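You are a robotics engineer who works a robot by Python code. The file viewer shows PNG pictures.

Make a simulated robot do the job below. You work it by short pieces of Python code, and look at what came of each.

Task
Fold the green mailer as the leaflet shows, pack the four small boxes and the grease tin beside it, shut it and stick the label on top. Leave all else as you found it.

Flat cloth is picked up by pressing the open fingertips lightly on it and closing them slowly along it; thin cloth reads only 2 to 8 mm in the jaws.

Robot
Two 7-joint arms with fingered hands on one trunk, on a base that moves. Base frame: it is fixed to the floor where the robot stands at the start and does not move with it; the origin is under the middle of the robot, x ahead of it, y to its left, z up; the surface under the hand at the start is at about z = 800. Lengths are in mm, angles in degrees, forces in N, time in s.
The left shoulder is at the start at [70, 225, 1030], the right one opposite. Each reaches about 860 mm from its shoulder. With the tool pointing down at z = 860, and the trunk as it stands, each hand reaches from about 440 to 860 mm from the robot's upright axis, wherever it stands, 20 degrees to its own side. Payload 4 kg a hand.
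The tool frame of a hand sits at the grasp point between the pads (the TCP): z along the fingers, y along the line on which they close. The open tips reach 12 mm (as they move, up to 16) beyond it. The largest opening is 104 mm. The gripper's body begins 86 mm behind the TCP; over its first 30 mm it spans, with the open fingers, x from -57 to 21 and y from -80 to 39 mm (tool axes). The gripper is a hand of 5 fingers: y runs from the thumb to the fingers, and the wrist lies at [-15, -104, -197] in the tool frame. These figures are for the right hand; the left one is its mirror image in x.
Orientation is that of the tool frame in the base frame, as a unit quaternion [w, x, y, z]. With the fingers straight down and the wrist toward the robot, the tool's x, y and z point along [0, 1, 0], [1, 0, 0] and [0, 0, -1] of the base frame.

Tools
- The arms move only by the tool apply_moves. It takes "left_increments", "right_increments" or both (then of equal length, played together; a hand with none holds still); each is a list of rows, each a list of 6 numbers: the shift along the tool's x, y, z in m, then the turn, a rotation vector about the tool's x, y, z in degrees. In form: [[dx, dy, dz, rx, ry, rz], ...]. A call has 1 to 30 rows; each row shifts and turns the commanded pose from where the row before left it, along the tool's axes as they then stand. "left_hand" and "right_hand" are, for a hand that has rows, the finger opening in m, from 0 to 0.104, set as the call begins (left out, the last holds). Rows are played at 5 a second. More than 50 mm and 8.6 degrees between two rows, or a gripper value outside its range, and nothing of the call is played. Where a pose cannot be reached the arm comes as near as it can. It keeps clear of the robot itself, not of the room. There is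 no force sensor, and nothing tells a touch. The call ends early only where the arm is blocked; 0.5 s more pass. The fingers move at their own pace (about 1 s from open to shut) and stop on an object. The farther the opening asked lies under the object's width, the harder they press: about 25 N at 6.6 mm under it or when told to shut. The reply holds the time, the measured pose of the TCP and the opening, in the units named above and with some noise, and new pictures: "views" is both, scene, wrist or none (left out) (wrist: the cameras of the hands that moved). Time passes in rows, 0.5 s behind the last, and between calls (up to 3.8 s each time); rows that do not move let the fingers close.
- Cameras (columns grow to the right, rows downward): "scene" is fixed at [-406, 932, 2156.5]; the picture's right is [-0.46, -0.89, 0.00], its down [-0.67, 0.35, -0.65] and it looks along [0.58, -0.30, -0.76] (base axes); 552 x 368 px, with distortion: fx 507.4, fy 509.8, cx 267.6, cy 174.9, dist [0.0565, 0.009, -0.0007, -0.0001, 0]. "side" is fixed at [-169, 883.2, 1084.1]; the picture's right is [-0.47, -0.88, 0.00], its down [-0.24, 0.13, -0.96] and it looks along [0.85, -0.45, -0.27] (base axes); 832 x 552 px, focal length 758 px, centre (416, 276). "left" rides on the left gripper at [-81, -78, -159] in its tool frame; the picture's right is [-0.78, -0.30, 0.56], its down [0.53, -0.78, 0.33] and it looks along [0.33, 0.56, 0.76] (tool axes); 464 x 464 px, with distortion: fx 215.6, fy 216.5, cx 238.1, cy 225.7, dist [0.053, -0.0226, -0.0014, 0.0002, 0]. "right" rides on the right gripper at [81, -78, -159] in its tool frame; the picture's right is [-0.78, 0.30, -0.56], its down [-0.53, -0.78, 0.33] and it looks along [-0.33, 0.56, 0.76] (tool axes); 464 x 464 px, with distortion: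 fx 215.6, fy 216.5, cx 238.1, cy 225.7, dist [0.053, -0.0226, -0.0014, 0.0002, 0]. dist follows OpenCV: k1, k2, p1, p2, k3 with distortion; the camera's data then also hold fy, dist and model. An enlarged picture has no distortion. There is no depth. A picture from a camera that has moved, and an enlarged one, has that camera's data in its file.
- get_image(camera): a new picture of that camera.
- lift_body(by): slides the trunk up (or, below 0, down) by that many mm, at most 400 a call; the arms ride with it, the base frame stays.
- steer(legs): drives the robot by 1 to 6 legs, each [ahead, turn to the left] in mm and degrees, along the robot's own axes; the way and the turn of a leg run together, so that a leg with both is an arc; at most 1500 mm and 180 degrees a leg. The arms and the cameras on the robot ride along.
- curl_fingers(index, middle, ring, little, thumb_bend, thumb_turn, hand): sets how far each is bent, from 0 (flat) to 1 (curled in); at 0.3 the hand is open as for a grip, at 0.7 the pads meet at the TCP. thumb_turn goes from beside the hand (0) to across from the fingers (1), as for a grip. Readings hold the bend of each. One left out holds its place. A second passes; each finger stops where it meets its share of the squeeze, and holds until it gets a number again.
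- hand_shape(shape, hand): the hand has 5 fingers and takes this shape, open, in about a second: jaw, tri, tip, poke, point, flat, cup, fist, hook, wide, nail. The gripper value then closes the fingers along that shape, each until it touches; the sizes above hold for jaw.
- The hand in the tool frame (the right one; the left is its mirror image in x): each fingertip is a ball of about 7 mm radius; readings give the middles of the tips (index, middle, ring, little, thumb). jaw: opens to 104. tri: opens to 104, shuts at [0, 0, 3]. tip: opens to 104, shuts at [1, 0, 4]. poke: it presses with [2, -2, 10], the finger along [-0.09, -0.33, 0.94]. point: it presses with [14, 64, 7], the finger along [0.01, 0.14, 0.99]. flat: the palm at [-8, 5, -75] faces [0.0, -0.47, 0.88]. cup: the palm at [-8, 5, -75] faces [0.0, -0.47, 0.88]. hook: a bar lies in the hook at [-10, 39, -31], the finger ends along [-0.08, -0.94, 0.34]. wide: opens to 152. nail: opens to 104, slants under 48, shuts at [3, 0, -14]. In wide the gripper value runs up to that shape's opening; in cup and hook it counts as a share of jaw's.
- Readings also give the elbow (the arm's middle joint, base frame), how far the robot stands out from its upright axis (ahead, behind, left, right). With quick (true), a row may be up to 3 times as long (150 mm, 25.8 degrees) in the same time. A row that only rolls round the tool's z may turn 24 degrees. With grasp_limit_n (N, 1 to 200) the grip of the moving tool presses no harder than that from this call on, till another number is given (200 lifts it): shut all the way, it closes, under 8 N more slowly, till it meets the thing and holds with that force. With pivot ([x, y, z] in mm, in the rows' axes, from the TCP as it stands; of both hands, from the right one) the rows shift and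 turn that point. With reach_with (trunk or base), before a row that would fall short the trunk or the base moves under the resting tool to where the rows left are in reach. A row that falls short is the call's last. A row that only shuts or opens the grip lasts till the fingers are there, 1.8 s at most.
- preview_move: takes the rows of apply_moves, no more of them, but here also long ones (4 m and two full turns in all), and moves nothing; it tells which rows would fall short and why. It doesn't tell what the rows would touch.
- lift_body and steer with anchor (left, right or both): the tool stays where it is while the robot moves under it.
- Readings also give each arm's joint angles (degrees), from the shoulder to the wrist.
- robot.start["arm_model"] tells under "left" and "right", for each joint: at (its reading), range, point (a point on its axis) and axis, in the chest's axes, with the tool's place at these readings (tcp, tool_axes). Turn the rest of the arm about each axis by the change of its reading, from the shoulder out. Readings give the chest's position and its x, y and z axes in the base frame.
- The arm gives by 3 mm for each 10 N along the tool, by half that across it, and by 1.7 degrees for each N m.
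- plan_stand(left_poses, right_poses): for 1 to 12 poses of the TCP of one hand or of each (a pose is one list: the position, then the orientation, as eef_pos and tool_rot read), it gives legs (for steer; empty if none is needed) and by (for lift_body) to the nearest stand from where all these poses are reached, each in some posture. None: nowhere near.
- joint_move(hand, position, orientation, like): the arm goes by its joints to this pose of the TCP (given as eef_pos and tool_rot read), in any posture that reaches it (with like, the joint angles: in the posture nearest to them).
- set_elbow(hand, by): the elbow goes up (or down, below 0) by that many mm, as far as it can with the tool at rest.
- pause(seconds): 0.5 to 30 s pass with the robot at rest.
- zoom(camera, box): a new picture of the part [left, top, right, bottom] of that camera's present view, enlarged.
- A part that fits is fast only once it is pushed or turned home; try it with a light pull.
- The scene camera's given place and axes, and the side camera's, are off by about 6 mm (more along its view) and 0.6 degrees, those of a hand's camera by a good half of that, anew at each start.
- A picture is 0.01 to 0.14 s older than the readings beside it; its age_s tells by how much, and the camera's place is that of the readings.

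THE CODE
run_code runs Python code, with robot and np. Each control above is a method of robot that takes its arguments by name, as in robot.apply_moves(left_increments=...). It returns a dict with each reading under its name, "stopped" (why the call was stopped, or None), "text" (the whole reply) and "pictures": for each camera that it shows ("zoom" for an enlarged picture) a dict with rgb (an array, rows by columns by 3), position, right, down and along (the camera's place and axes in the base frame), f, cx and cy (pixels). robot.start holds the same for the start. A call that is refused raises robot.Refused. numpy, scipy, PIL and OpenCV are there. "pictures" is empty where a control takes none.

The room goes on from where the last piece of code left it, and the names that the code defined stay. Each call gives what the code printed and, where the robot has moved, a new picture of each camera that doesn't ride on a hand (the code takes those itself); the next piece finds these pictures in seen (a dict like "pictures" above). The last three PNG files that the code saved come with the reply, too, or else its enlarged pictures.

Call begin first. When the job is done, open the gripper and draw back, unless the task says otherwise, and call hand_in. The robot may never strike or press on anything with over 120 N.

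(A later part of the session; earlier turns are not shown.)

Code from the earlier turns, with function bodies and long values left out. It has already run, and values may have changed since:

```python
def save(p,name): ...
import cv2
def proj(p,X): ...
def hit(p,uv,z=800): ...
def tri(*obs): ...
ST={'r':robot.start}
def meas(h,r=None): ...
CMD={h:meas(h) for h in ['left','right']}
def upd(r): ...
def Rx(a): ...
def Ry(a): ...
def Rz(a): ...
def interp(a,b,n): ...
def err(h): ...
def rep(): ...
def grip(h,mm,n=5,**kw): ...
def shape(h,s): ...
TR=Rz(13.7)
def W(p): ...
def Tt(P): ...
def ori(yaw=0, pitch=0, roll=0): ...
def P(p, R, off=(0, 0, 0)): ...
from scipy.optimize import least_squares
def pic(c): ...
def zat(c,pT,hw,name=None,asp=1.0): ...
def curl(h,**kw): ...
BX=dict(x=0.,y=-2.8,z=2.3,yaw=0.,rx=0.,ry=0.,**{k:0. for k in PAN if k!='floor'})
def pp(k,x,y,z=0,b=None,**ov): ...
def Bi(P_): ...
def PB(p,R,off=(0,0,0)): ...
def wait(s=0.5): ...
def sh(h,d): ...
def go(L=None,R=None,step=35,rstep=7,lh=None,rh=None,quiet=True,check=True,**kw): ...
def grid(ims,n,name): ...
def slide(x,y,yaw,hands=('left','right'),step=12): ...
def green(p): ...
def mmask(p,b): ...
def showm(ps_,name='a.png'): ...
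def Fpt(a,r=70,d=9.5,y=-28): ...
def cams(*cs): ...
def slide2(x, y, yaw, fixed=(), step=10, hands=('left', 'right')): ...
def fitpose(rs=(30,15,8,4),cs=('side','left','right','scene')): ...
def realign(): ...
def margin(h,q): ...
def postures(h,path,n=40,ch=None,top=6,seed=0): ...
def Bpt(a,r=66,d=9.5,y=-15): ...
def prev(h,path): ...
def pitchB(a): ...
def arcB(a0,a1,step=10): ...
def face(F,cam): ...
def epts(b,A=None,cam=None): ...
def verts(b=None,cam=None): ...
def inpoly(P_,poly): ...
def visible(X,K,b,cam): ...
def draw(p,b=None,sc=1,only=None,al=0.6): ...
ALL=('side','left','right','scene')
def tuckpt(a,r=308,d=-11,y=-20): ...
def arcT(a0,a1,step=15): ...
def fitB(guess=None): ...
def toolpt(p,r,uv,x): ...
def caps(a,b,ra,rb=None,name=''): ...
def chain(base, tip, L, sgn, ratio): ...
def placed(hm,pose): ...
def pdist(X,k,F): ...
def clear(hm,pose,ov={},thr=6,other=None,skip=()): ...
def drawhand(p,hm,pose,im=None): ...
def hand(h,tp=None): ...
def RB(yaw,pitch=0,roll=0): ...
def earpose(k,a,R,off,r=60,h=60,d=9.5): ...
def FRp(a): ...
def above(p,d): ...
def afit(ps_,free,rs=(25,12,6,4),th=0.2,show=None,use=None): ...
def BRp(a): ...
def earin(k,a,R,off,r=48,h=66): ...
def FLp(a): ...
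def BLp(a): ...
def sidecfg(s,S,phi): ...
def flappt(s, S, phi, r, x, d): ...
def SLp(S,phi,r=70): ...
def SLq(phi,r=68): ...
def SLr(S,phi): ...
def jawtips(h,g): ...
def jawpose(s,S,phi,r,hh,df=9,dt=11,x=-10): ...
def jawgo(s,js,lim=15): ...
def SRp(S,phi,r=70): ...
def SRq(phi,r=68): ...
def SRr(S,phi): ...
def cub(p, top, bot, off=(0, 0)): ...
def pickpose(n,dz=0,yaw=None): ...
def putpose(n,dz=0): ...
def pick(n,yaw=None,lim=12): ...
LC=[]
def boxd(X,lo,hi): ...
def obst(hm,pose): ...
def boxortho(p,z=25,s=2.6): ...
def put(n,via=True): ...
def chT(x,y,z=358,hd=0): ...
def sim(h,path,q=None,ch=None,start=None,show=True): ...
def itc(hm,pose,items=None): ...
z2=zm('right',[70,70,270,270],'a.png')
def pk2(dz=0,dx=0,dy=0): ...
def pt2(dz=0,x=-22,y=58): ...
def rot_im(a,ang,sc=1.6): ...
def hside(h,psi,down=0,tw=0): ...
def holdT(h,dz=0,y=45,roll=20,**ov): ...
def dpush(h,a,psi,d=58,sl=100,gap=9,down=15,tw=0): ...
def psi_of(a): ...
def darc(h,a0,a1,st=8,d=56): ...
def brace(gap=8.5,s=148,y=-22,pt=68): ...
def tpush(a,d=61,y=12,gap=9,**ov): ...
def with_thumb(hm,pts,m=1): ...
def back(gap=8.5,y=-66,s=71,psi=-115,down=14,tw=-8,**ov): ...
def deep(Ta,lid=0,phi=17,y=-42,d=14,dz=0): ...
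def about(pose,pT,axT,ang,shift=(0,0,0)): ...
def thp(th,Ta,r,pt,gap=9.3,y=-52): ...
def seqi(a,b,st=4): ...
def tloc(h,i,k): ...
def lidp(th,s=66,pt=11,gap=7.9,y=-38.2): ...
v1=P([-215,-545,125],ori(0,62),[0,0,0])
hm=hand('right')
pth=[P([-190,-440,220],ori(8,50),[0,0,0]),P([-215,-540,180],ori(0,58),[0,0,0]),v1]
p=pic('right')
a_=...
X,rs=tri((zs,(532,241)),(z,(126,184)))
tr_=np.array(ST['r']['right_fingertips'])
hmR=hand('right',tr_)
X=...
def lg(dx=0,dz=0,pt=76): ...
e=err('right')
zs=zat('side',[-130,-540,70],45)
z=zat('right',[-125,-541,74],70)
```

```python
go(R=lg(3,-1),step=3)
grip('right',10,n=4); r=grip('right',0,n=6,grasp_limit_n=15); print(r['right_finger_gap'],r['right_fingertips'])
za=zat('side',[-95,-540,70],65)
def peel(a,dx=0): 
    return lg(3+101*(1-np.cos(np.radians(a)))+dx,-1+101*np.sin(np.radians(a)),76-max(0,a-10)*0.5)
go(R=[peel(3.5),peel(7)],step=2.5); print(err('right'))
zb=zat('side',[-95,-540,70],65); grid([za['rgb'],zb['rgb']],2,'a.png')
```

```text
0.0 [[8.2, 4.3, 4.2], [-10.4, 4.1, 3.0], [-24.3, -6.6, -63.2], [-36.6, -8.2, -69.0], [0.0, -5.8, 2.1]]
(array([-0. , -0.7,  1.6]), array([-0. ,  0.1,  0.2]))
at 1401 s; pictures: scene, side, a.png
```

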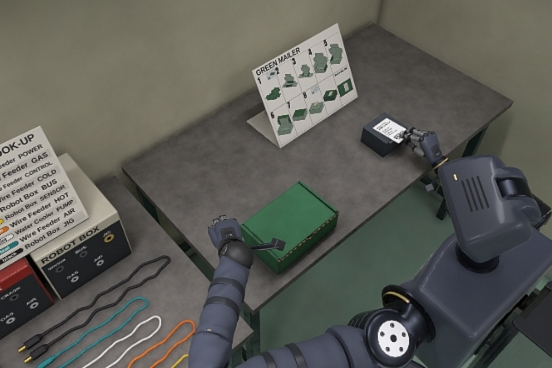

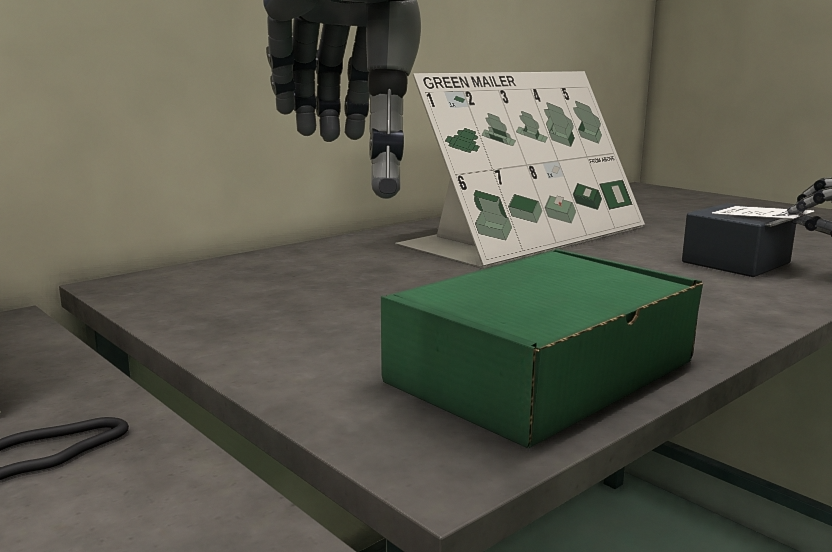

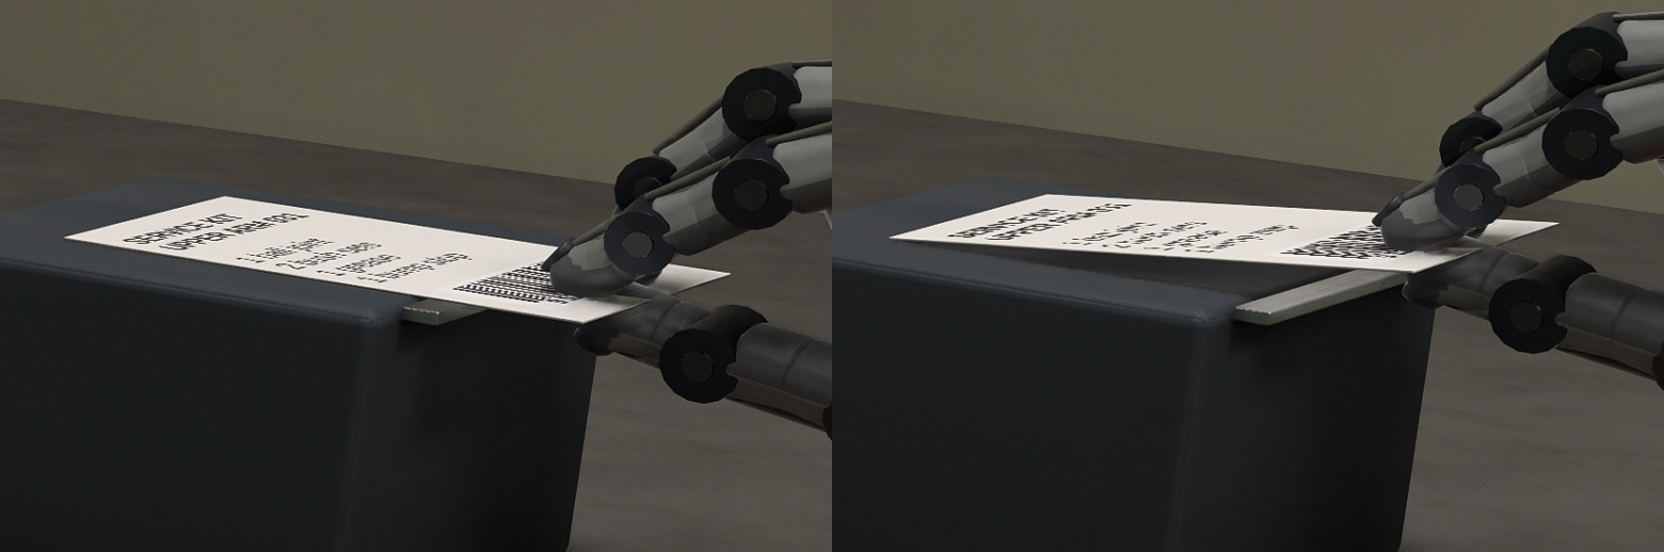

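```python
go(R=[lg(4,20),lg(4,30)],step=3); za=zat('side',[-95,-540,90],65)
go(R=[lg(2,55)],step=4); wait(0.5); zb=zat('side',[-95,-540,100],65); grid([za['rgb'],zb['rgb']],2,'a.png')
z=zat('right',[-90,-541,115],90,'b.png'); print(ST['r']['right_fingertips'])
```

```text
[[10.4, 2.8, 3.8], [-6.8, 3.0, 3.8], [-24.9, -4.1, -66.3], [-36.8, -6.1, -71.0], [-0.4, -7.3, 2.1]]
at 1405 s; pictures: scene, side, a.png, b.png
```

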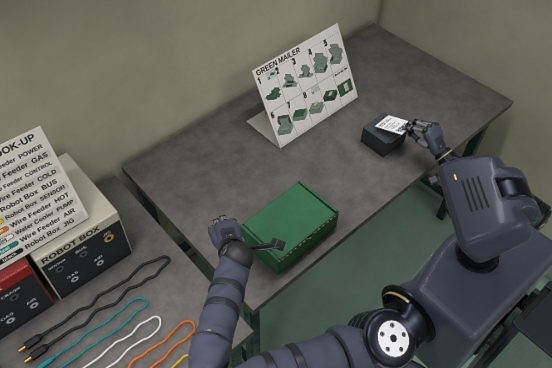

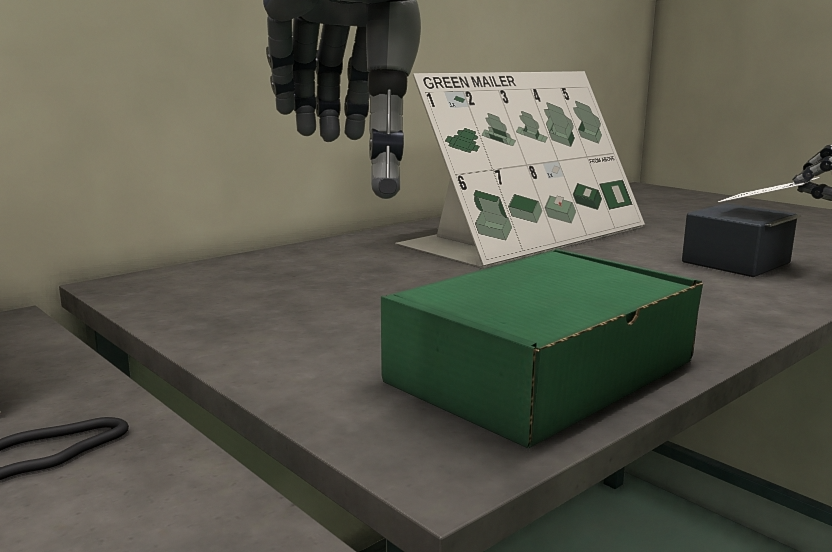

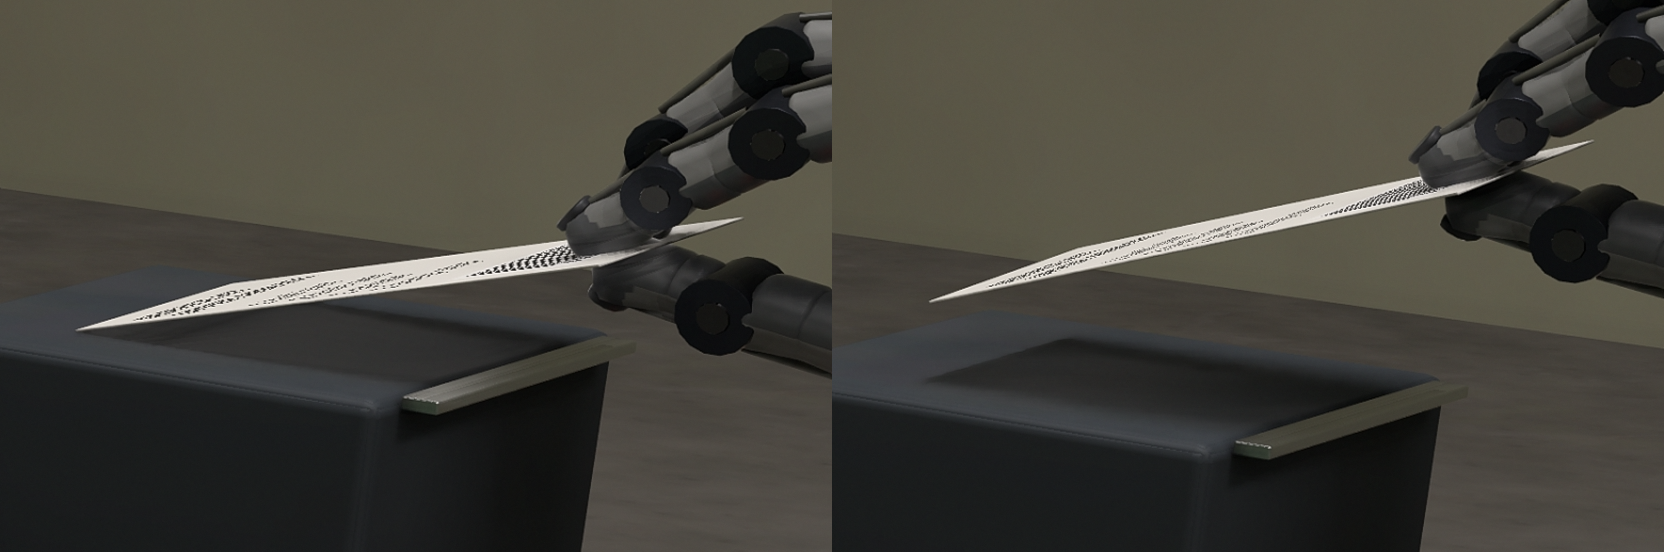

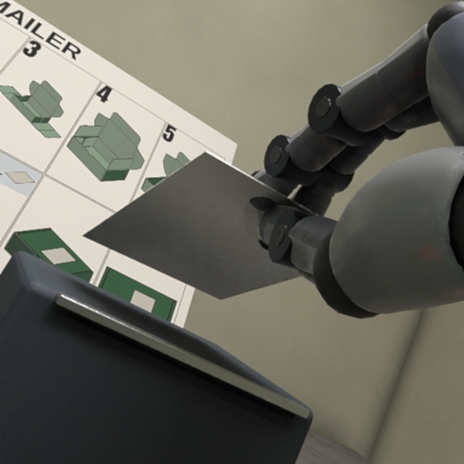

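```python
def labfit(obs,x0):
    # obs: list of (pic, corner index, uv); corners: 0 far-left,1 far-right,2 near-right,3 near-left ; table frame
    C0=np.array([[57,38,0],[57,-38,0],[-57,-38,0],[-57,38,0.]])
    def pts(x): return x[:3]+C0@(Rz(x[3])@Ry(x[4])@Rx(x[5])).T
    def f(x): return np.concatenate([(proj(p_,W(pts(x)[i]))-np.array(uv))*np.linalg.norm(W(x[:3])-p_['position'])/p_['f'] for p_,i,uv in obs])
    s=least_squares(f,x0); print('label',s.x.round(1),'res mm',np.abs(s.fun).max().round(1)); return s.x,pts(s.x)
xl,Lc=labfit([(zb,0,(99,301)),(zb,1,(248,246)),(zb,2,(760,141)),(z,0,(84,235)),(z,1,(221,299)),(z,3,(206,152))],np.array([-85,-541,110,0,25,0.]))
m_=meas('right'); Lh=(W(Lc)-m_[0])@m_[1]; print(Lh.round(1))
def lp(x=-45,y=0,z_=170,pt=76,yaw=0): return PB([x,y,z_],ori(yaw,pt),[0,0,3.5])
pth=[lg(-20,95),P([-165,-300,175],ori(5,76),[0,0,3.5]),lp()]
sim('right',pth+[lp(z_=110)]); prev('right',pth+[lp(z_=110)])
```

```text
label [ -87.6 -537.5  111.     1.4   18.5   -3.5] res mm 1.9
[[ 42.1 -15.8 102.2]
 [-33.8 -10.7 104.1]
 [-35.9  -1.7  -9.5]
 [ 39.9  -6.8 -11.4]]
right [ -2.  22.  35.  80. -37.  42.  65.] e 0.0 mar 45 elb [-614. -364.  126.] wr [-369. -556.  117.]
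right [-14.   1.  18. 110. -47.  27.  58.] e 0.0 mar 24 elb [-678. -238.  102.] wr [-383. -334.  122.]
right [-18. -21. -19. 103.  -3.  24. -24.] e 0.2 mar 2 elb [-691. -103.  130.] wr [-389.  -34.  117.]
right [-16. -19. -16.  91.  -2.  34. -22.] e 0.0 mar 3 elb [-681. -115.  123.] wr [-389.  -34.   57.]
10 every row is in reach
at 1405 s; pictures: scene, side
```

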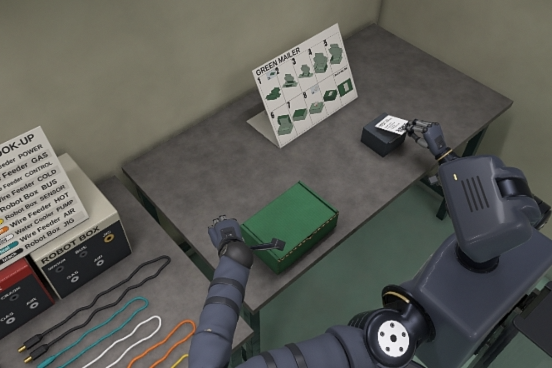

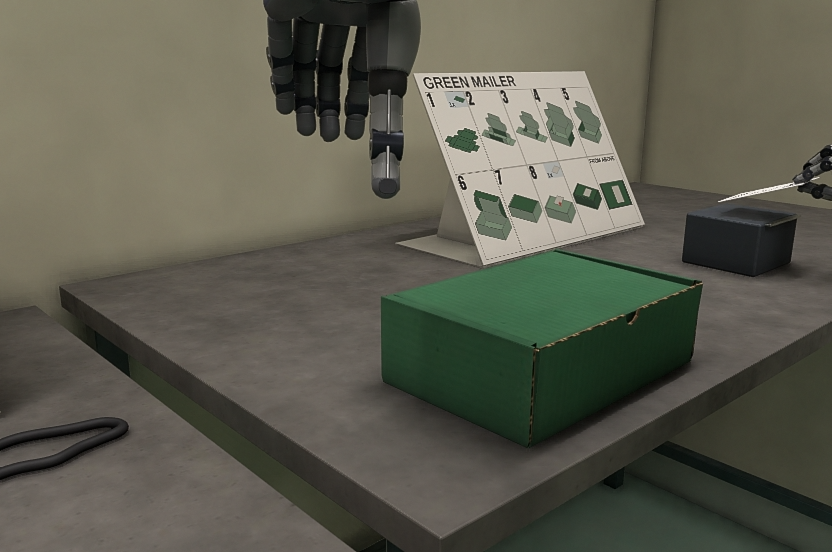

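```python
go(R=pth[:2],step=25)
r=upd(robot.set_elbow(hand='right',by=70)); rep(); print(Tt(r['right_elbow']))
sim('right',[lp(),lp(z_=110),lp(-100,z_=110)]); prev('right',[lp(),lp(z_=110),lp(-100,z_=110)])
shape('left','poke')
TPK=np.array([-2.,0,2.3]); hmK=hand('left',np.array([[2.0,-0.1,2.3],[-8.1,-3.9,-47.2],[-26.0,-7.5,-55.3],[-37.3,-9.1,-60.2],[5.5,-3.2,-41.2]])*[-1,1,1])
def pk(x,y,z_,yaw=-55,pt=24): return PB([x,y,z_],ori(yaw,pt),TPK)
sim('left',[pk(40,60,190),pk(47,0,92)]); 
print(clear(hmK,pk(47,0,92),thr=12,other=(hand('right'),lp(z_=108))))
print(ST['r']['right_fingertips'])
```

```text
left pos [ 269.   688.6 1031.3] err [-1.5 -0.9 -0.9] rot [ 0.1 -0.2  0.1] gap 111.7 elb [-123.7, 898.2, 1265.3] q [115.0, 72.9, -122.9, 124.6, 58.4, -36.7, 43.9]
right pos [394.4 165.8 979. ] err [ 1.9 -2.6  3.2] rot [-0.1  0.1  0.2] gap 0.0 elb [-71.3, -75.1, 970.1] q [-17.2, 37.3, -8.5, 110.9, 56.1, 30.3, -26.1]
[-676.7 -427.   170.1]
right [-11.  -6. -31. 103.  43.  30. -60.] e 0.0 mar 17 elb [-662. -181.  102.] wr [-389.  -34.  117.]
right [ -8.  -2. -34.  92.  41.  41. -53.] e 0.0 mar 19 elb [-646. -204.   98.] wr [-389.  -34.   57.]
right [-16.   0. -37.  98.  39.  43. -54.] e 0.0 mar 22 elb [-691. -217.  104.] wr [-444.  -35.   57.]
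6 every row is in reach
left [ 101.   41. -122.  100.   53.   -4.   43.] e 0.1 mar 22 elb [-350.  424.  464.] wr [-178.  203.  330.]
left [  76.   33. -104.   88.   39.  -10.   41.] e 0.0 mar 31 elb [-330.  381.  350.] wr [-169.  143.  232.]
lid:index3:2
[[8.7, 3.1, 3.8], [-7.1, 2.6, 3.0], [-24.9, -4.1, -66.3], [-36.8, -6.1, -71.0], [2.2, -5.8, 1.6]]
at 1412 s; pictures: scene, side
```

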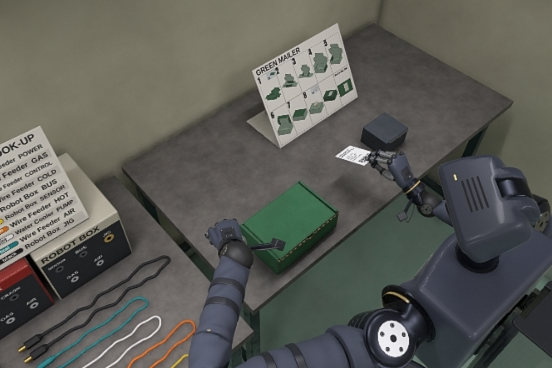

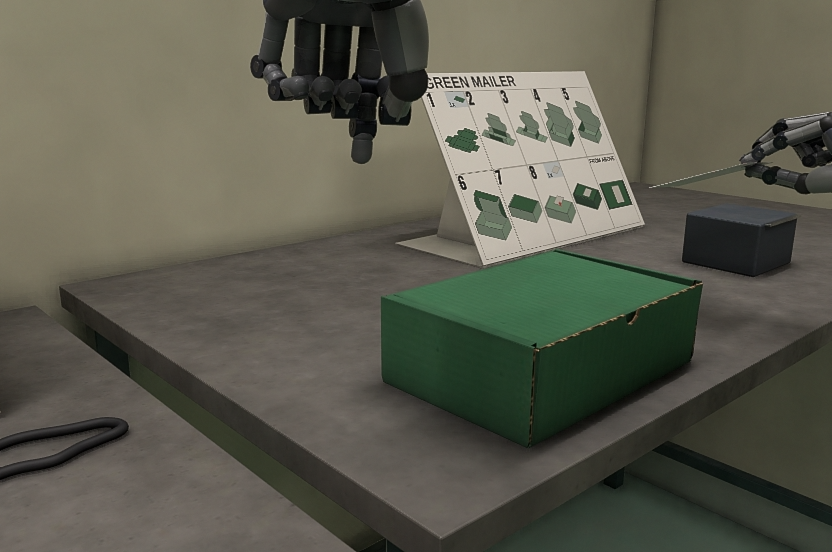

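```python
go(R=[lp(-42,-3,170),lp(-42,-3,142)],step=22)
afit(cams('side','scene'),['x','y','yaw'],rs=(6,4))
cT=Tt(W(np.array([BX['x'],BX['y'],115.])))
zS=zat('side',cT,130); zC=zat('scene',cT,55); zR=zat('right',cT,105); zL=pic('left')
grid([zS['rgb'],zC['rgb']],2,'a.png'); grid([zR['rgb'],zL['rgb']],2,'b.png'); print(err('right'))
```

```text
{'x': -126.3, 'y': -8.1, 'yaw': 1.9} n [305, 245] med 0.68
(array([-1.4,  0.6, -1.3]), array([-0. , -0.1,  0.3]))
at 1415 s; pictures: scene, side, a.png, b.png
```

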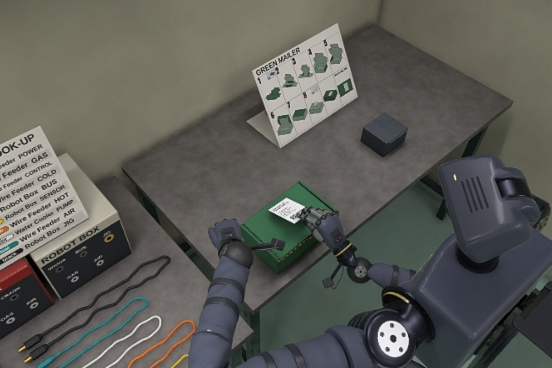

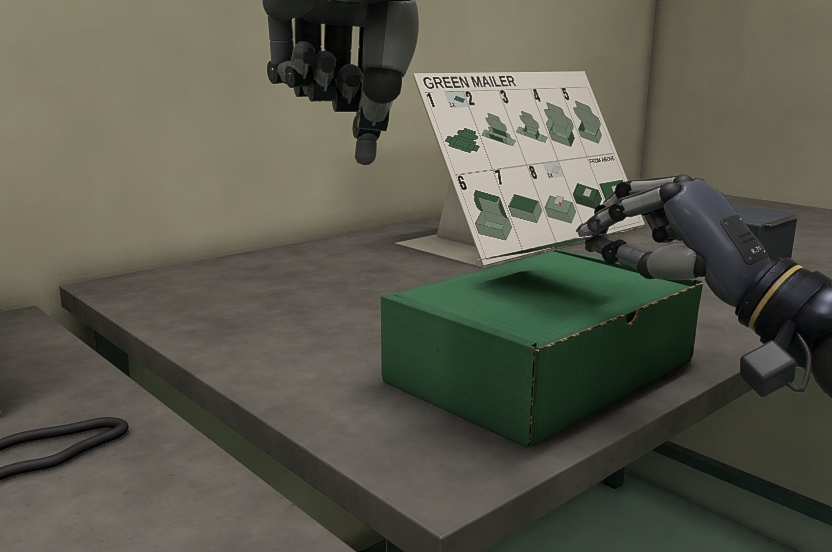

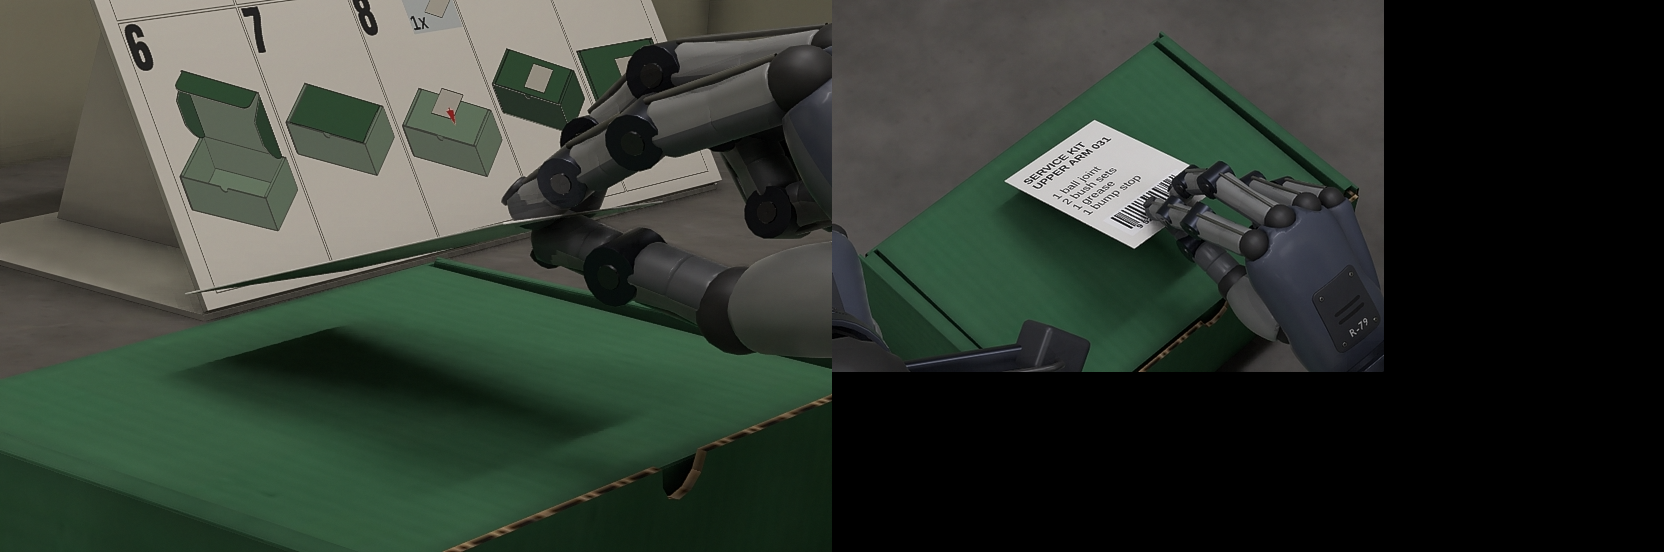

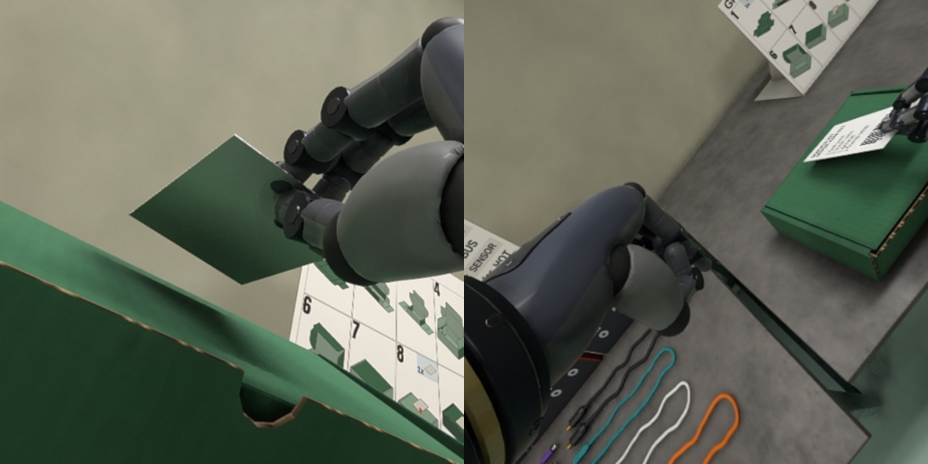

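```python
afit(cams(*ALL),['x','y','yaw'],rs=(6,4))
xl,Lc=labfit([(zC,0,(173,181)),(zC,1,(262,120)),(zC,3,(305,249)),(zR,0,(130,214)),(zR,1,(241,284)),(zR,3,(235,134)),(zS,0,(186,293)),(zS,2,(663,202)),(zL,0,(340,161)),(zL,3,(421,148)),(zL,1,(371,126))],np.array([-125,-10,120,0,20,0.]))
print(np.array([Bi(W(c)) for c in Lc]).round(1))
m_=meas('right'); Lh=(W(Lc)-m_[0])@m_[1]; print(Lh.round(1))
# lid corners as the scene camera sees them
for uv in [(1160-832,38),(1349-832,193),(877-832,254)]: print(Bi(hit(zC,uv,883)).round(1))
print('lid top z at X=57,0,-45:',[Bi(W(pp('lid',s,0,-1.5)))[2].round(1) for s in (27,84,129)])
```

```text
{'x': -125.9, 'y': -8.7, 'yaw': 1.8} n [306, 191, 132, 244] med 0.79
label [-125.6  -10.8  121.6    3.6   19.9    4.7] res mm 2.0
[[ 53.7  37.4 105.1]
 [ 54.  -38.3  99.3]
 [-53.2 -41.6 138. ]
 [-53.4  34.1 143.9]]
[[ 40.7 -11.5 104.7]
 [-35.1 -17.2 106. ]
 [-37.9  -5.4  -7.4]
 [ 37.8   0.3  -8.7]]
[  79.8 -124.5   83. ]
[ -86.2 -122.    83. ]
[ 77.1 120.   83. ]
lid top z at X=57,0,-45: [np.float64(83.1), np.float64(82.5), np.float64(82.0)]
at 1415 s; pictures: none, as the robot has not moved
```

```python
c=CMD['right']; pinT=Tt(c[0]+c[1]@[0,0,3.5]); RBx=Rz(BX['yaw'])
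c1=about(c,pinT,[0,0,1],-1.4,RBx@np.array([4.0,2.7,-12]))
c2=(c1[0]+TR@RBx@np.array([0,0,-7.]),c1[1]); c3=(c1[0]+TR@RBx@np.array([-1.3,0,-14.]),c1[1])
go(R=c1,step=5); go(R=[c2,c3],step=2.5); wait(0.5); print(err('right'),Bi(meas('right')[0]))
zS=zat('side',cT+[0,0,-15],130); zC=zat('scene',cT+[0,0,-25],55); zR=zat('right',cT+[0,0,-15],105); zL=zat('left',cT+[0,0,-15],70)
grid([zS['rgb'],zC['rgb']],2,'a.png'); grid([zR['rgb'],zL['rgb']],2,'b.png')
```

```text
(array([-0.2, -1.1, -0.8]), array([-0.1, -0.1,  0.1])) [-41.5  -2.9 116. ]
at 1418 s; pictures: scene, side, a.png, b.png
```

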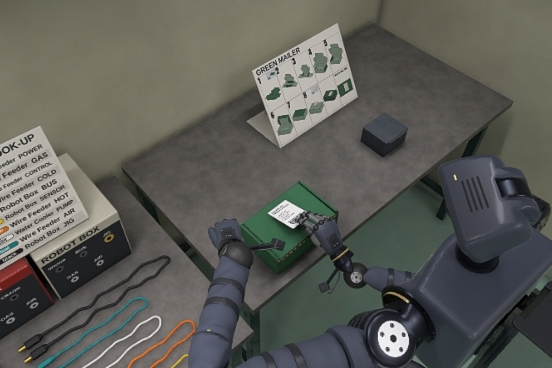

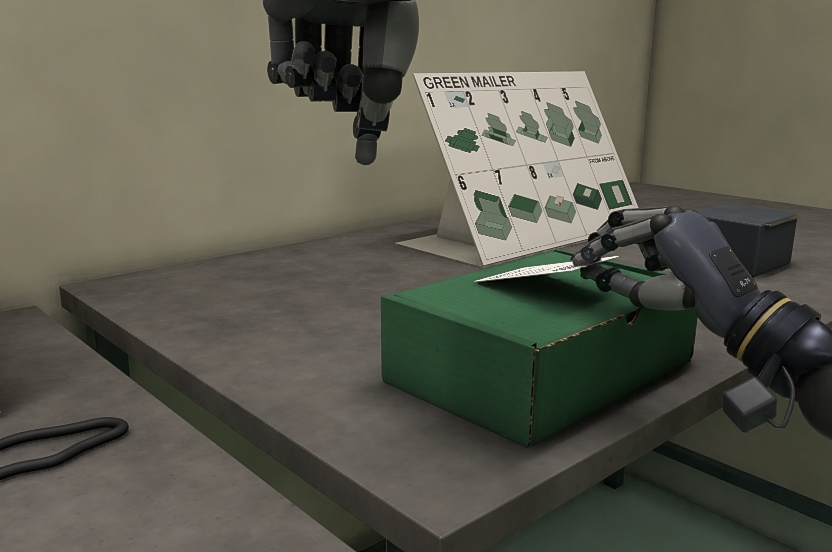

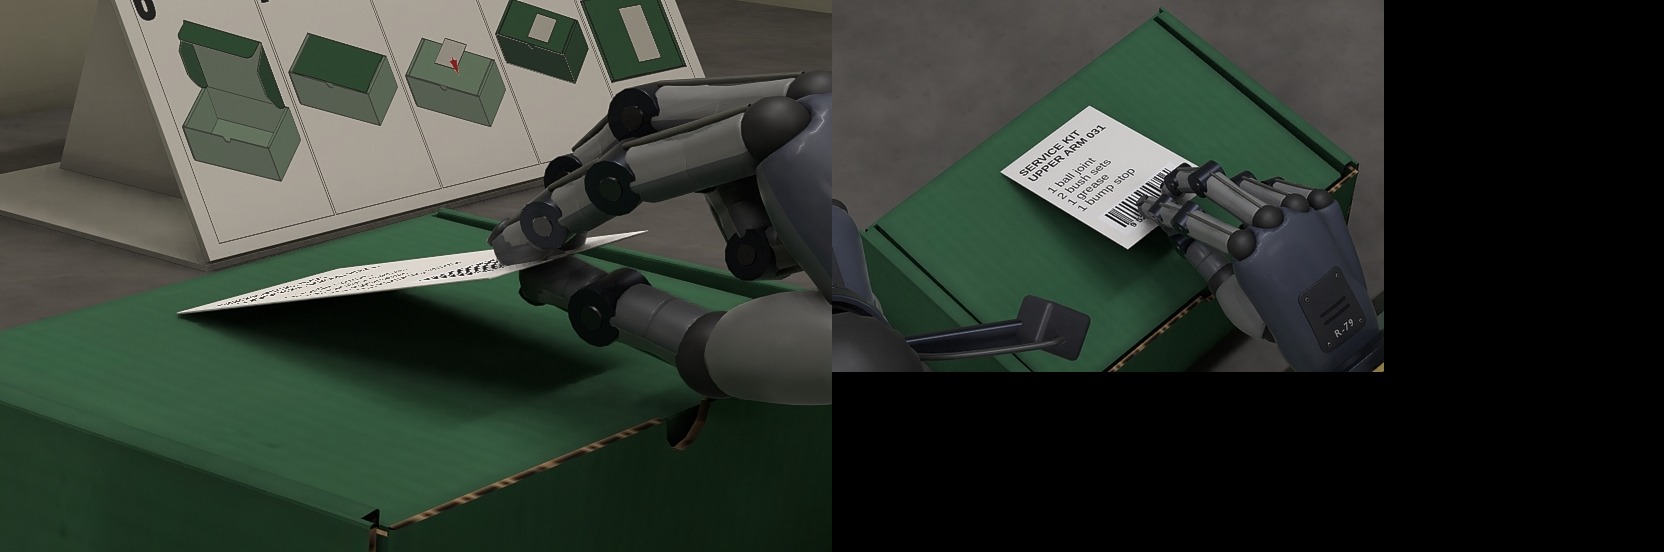

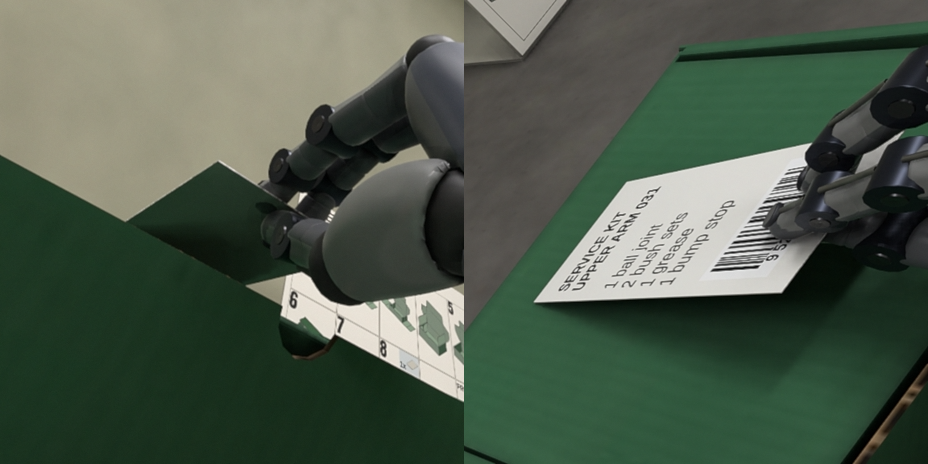

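```python
xl,Lc=labfit([(zC,0,(168,172)),(zC,1,(257,106)),(zC,3,(294,249)),(zS,0,(177,313)),(zS,2,(648,231)),(zL,0,(70,302)),(zL,1,(163,181)),(zL,3,(318,293))],xl)
LB=np.array([Bi(W(c)) for c in Lc]); print(LB.round(1))
from scipy import ndimage as ndi
def labcorners(p_,seed):
    # the white patch round a seed point -> its 4 outermost corners on the given picture (hull fit)
    im=p_['rgb'].astype(float); m=(im.min(2)>125)&((im.max(2)-im.min(2))<45); m=ndi.binary_fill_holes(ndi.binary_closing(m,iterations=1)); lab,n=ndi.label(m)
    k=np.bincount(lab[lab>0].ravel()).argmax(); ys,xs=np.where(lab==k); return np.c_[xs,ys]
def ext(p_):
    Q=labcorners(p_,None); X=np.array([Bi(hit(p_,q,883.2)) for q in Q[cv2.convexHull(Q.astype(np.int32),returnPoints=False).ravel()]]); return X
def far(p_):
    X=ext(p_); return X[np.argmax(X[:,0]+X[:,1])][:2].round(1),X[np.argmax(X[:,0]-X[:,1])][:2].round(1)
print('before',far(zC))
dy=-(LB[0,1]+LB[1,1])/2; dx=58-(LB[0,0]+LB[1,0])/2; print('off',dx,dy)
```

```text
label [-122.    -9.2  100.6    1.8   17.3    0.6] res mm 1.0
[[ 58.5  37.3  84. ]
 [ 58.2 -38.7  83.3]
 [-50.6 -38.7 117.1]
 [-50.4  37.3 117.9]]
before (array([57.7, 36. ]), array([ 56.4, -38.9]))
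off -0.3555613221352587 0.6697231668689554
at 1418 s; pictures: none, as the robot has not moved
```

```python
curl('right',index=0.52,middle=0.52); wait(1); print(ST['r']['right_fingertips'])
z1=zat('scene',cT+[0,0,-25],55); print('released',far(z1)); s1=zat('side',cT+[0,0,-15],130)
go(R=sh('right',[-4,0,0]),step=4); wait(0.3)
z2=zat('scene',cT+[0,0,-25],55); print('pulled',far(z2)); s2=zat('side',cT+[0,0,-15],130)
grid([s1['rgb'],s2['rgb'],z1['rgb'],z2['rgb']],2,'a.png')
```

```text
[[5.7, 28.7, 6.3], [-10.6, 30.7, 4.2], [-24.9, -4.1, -66.3], [-35.7, -5.1, -70.5], [0.4, -5.5, 2.2]]
released (array([59.3, 31.1]), array([ 54.7, -44.2]))
Traceback (most recent call last):
  File "code175", line 3, in <module>
    go(R=sh('right',[-4,0,0]),step=4); wait(0.3)
                                       ~~~~^^^^^
  File "code20", line 5, in wait
    def wait(s=0.5): return upd(robot.pause(seconds=s))
                                ~~~~~~~~~~~^^^^^^^^^^^
Refused: 0.3 is not a number from 0.5 to 30
at 1421 s; pictures: scene, side, 2185_zoom.png, 2187_zoom.png
```

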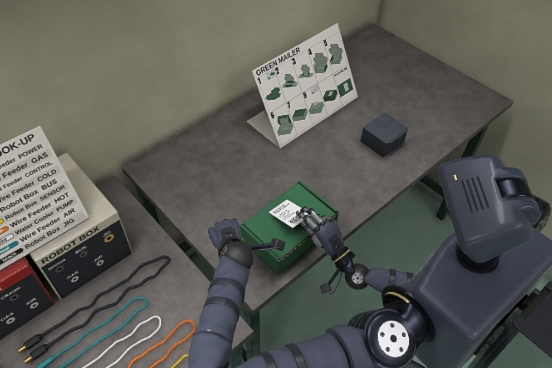

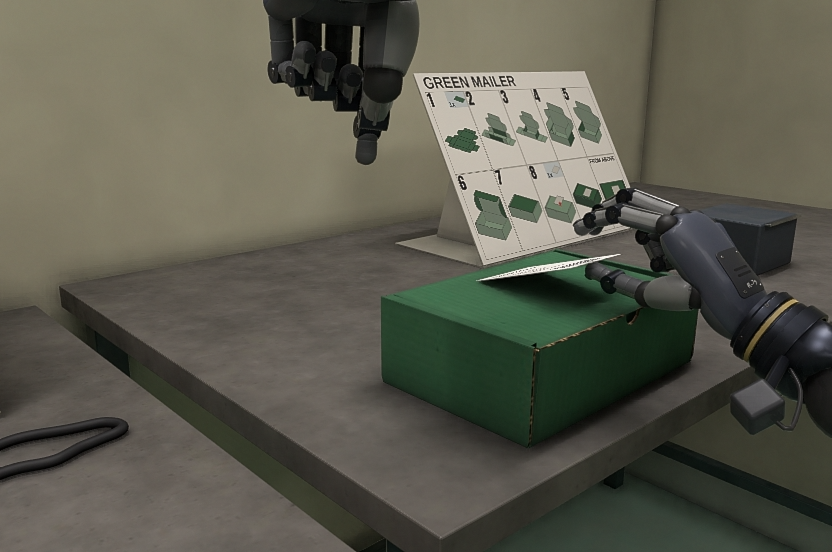

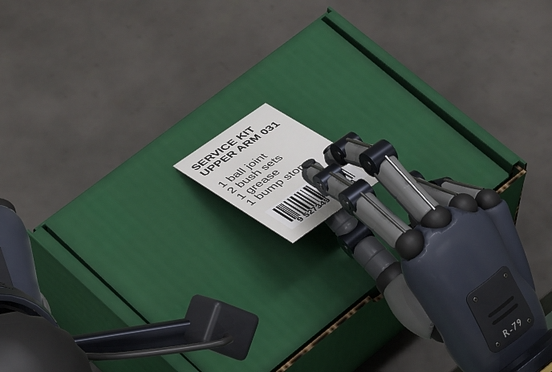

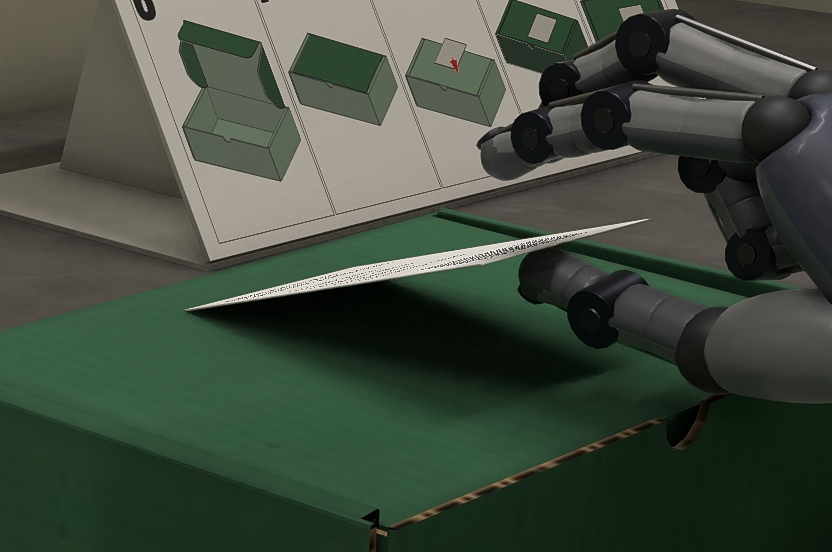

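```python
z2=zat('scene',cT+[0,0,-25],55); print('pulled',far(z2)); s2=zat('side',cT+[0,0,-15],130); zL=zat('left',cT+[0,0,-15],70)
grid([s2['rgb'],zL['rgb']],2,'a.png'); print(Bi(meas('right')[0]))
```

```text
pulled (array([58.3, 31.2]), array([ 54.7, -44.2]))
[-45.7  -2.6 116.2]
at 1421 s; pictures: a.png
```

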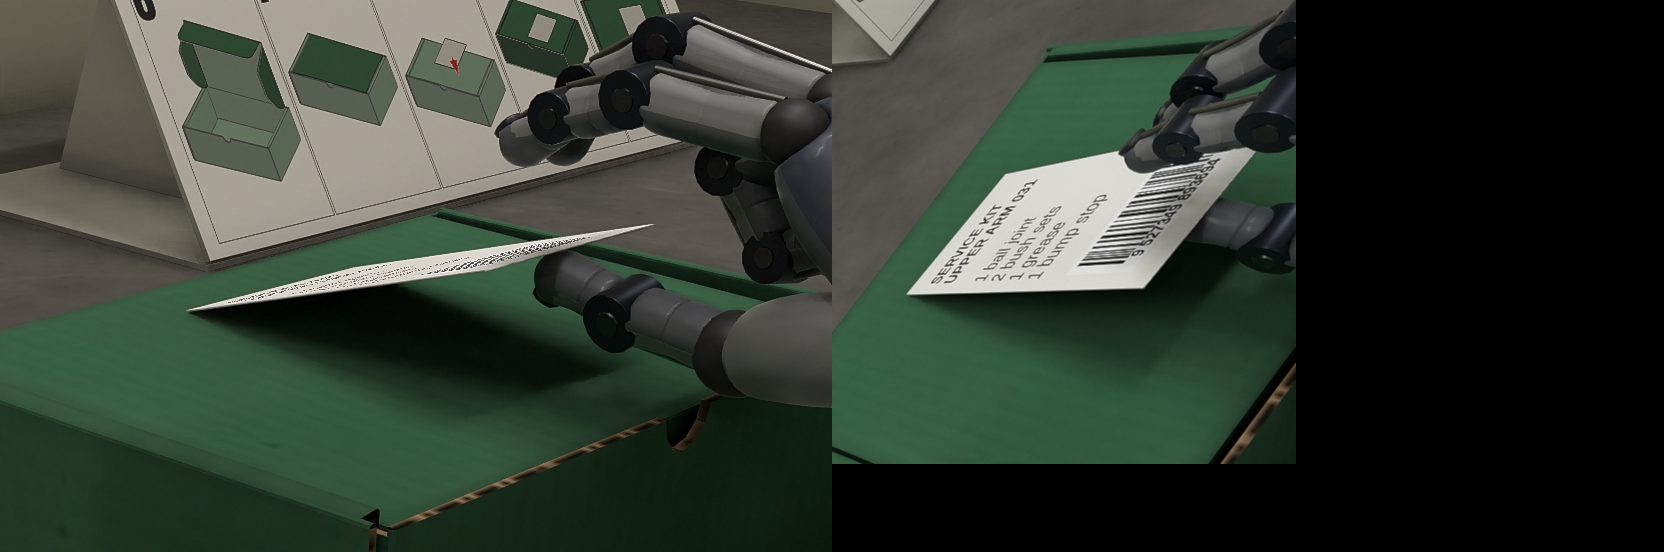

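```python
go(R=sh('right',[-1,-3.5,-2]),step=1.5)
z2=zat('scene',cT+[0,0,-25],55); print('squared',far(z2))
go(R=sh('right',[-24,0,-1]),step=2)
go(R=sh('right',[-40,0,15]),step=12)
z2=zat('scene',cT+[0,0,-25],55); s2=zat('side',cT+[0,0,-25],130); zL=zat('left',cT+[0,0,-30],70)
grid([s2['rgb'],z2['rgb']],2,'a.png'); save(zL,'b.png')
def rect(p_):
    X=ext(p_); (cx,cy),(w,h),an=cv2.minAreaRect(X[:,:2].astype(np.float32)); 
    if w<h: w,h,an=h,w,an-90
    return np.round([cx,cy,w,h,(an+90)%180-90],1)
print(rect(z2),rect(zL))
```

```text
squared (array([57.9, 30.7]), array([ 54.7, -44.2]))
[  7.3  -5.4 116.2  76.1   0. ] [  9.9  -5.6 116.5  76.1  -0.1]
at 1426 s; pictures: scene, side, a.png, b.png
```

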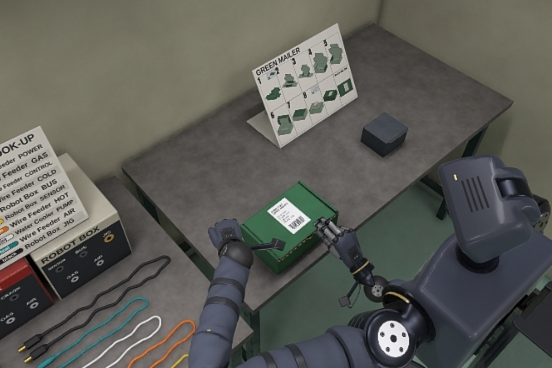

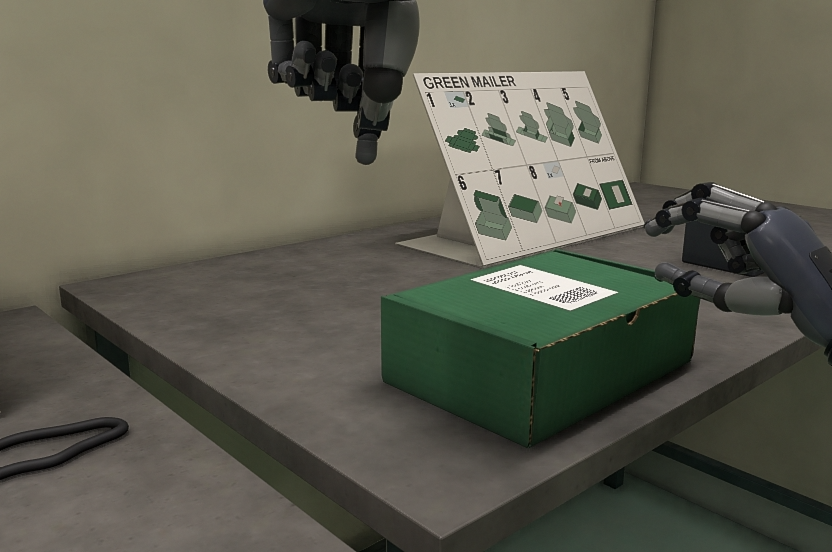

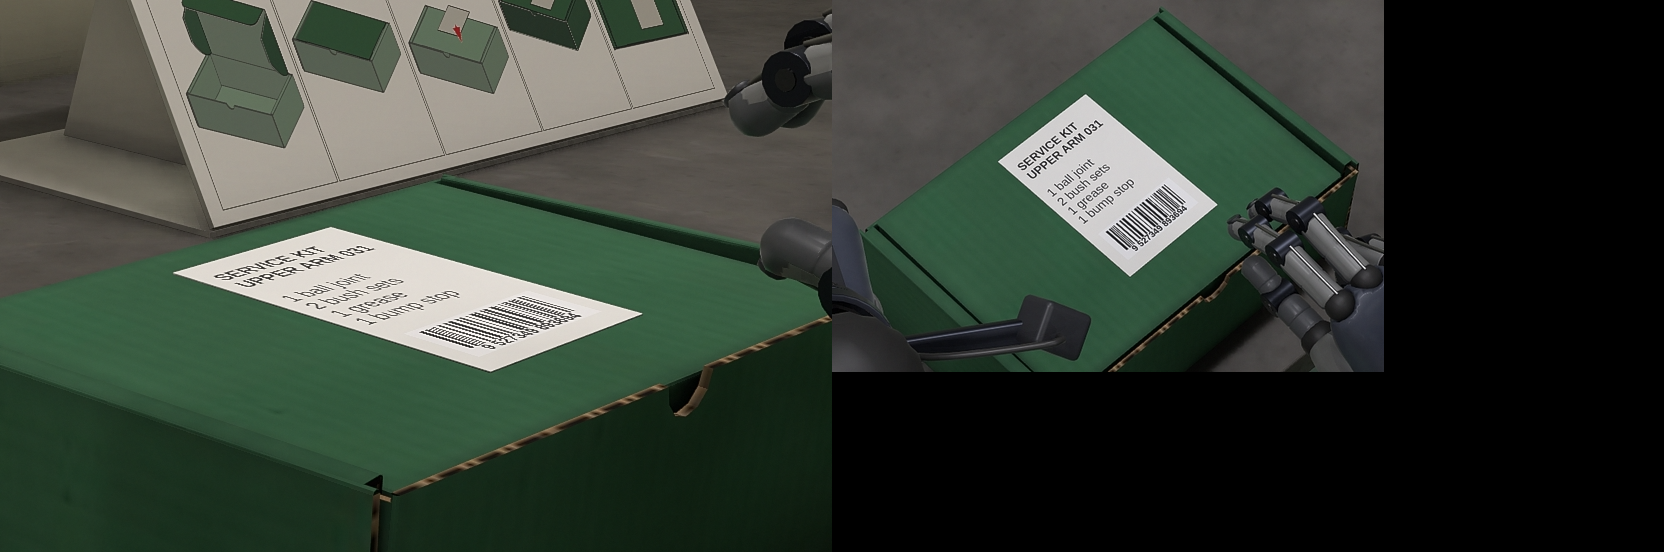

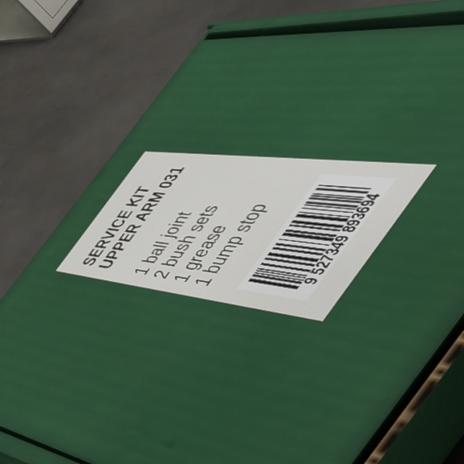

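```python
go(R=[sh('right',[-10,-60,50]),P([-230,-290,200],ori(8,62),[0,0,0])],step=25)
TPK=np.array(ST['r']['left_fingertips'][0]); print(TPK)
LCX,LCY=8.6,-5.5
def lidz(x): return float(Bi(W(pp('lid',84.2-x,0,-1.5)))[2])+0.3
go(L=[pk(LCX,60,190),pk(LCX,LCY,lidz(LCX)+25)],step=25)
go(L=pk(LCX,LCY,lidz(LCX)+11),step=5); wait(0.5); e0=err('left')[0]; print('free',e0)
for d in (8,6,4,2):
    go(L=pk(LCX,LCY,lidz(LCX)+d),step=2); wait(0.5); print(d,err('left')[0],ST['r']['left_fingertips'][0],Bi(meas('left')[0]).round(1))
    if err('left')[0][2]-e0[2]>3.2: break
zat('side',cT+[0,0,-25],130,'a.png');
```

```text
[-2.8  0.3  3.1]
free [-0.3 -0.1 -1. ]
8 [-0.3 -2.1 -0.1] [-2.8, 0.3, 3.1] [ 9.2 -4.6 93.5]
6 [-0.3  0.4 -0.2] [-2.8, 0.3, 3.1] [ 9.9 -2.2 91.4]
4 [ 0.7 -1.2  1.7] [-2.6, -0.3, 3.2] [10.4 -4.  91.3]
2 [ 0.6 -0.8  3.2] [-2.2, 1.1, 3.4] [10.4 -3.6 90.8]
at 1439 s; pictures: scene, side, a.png
```

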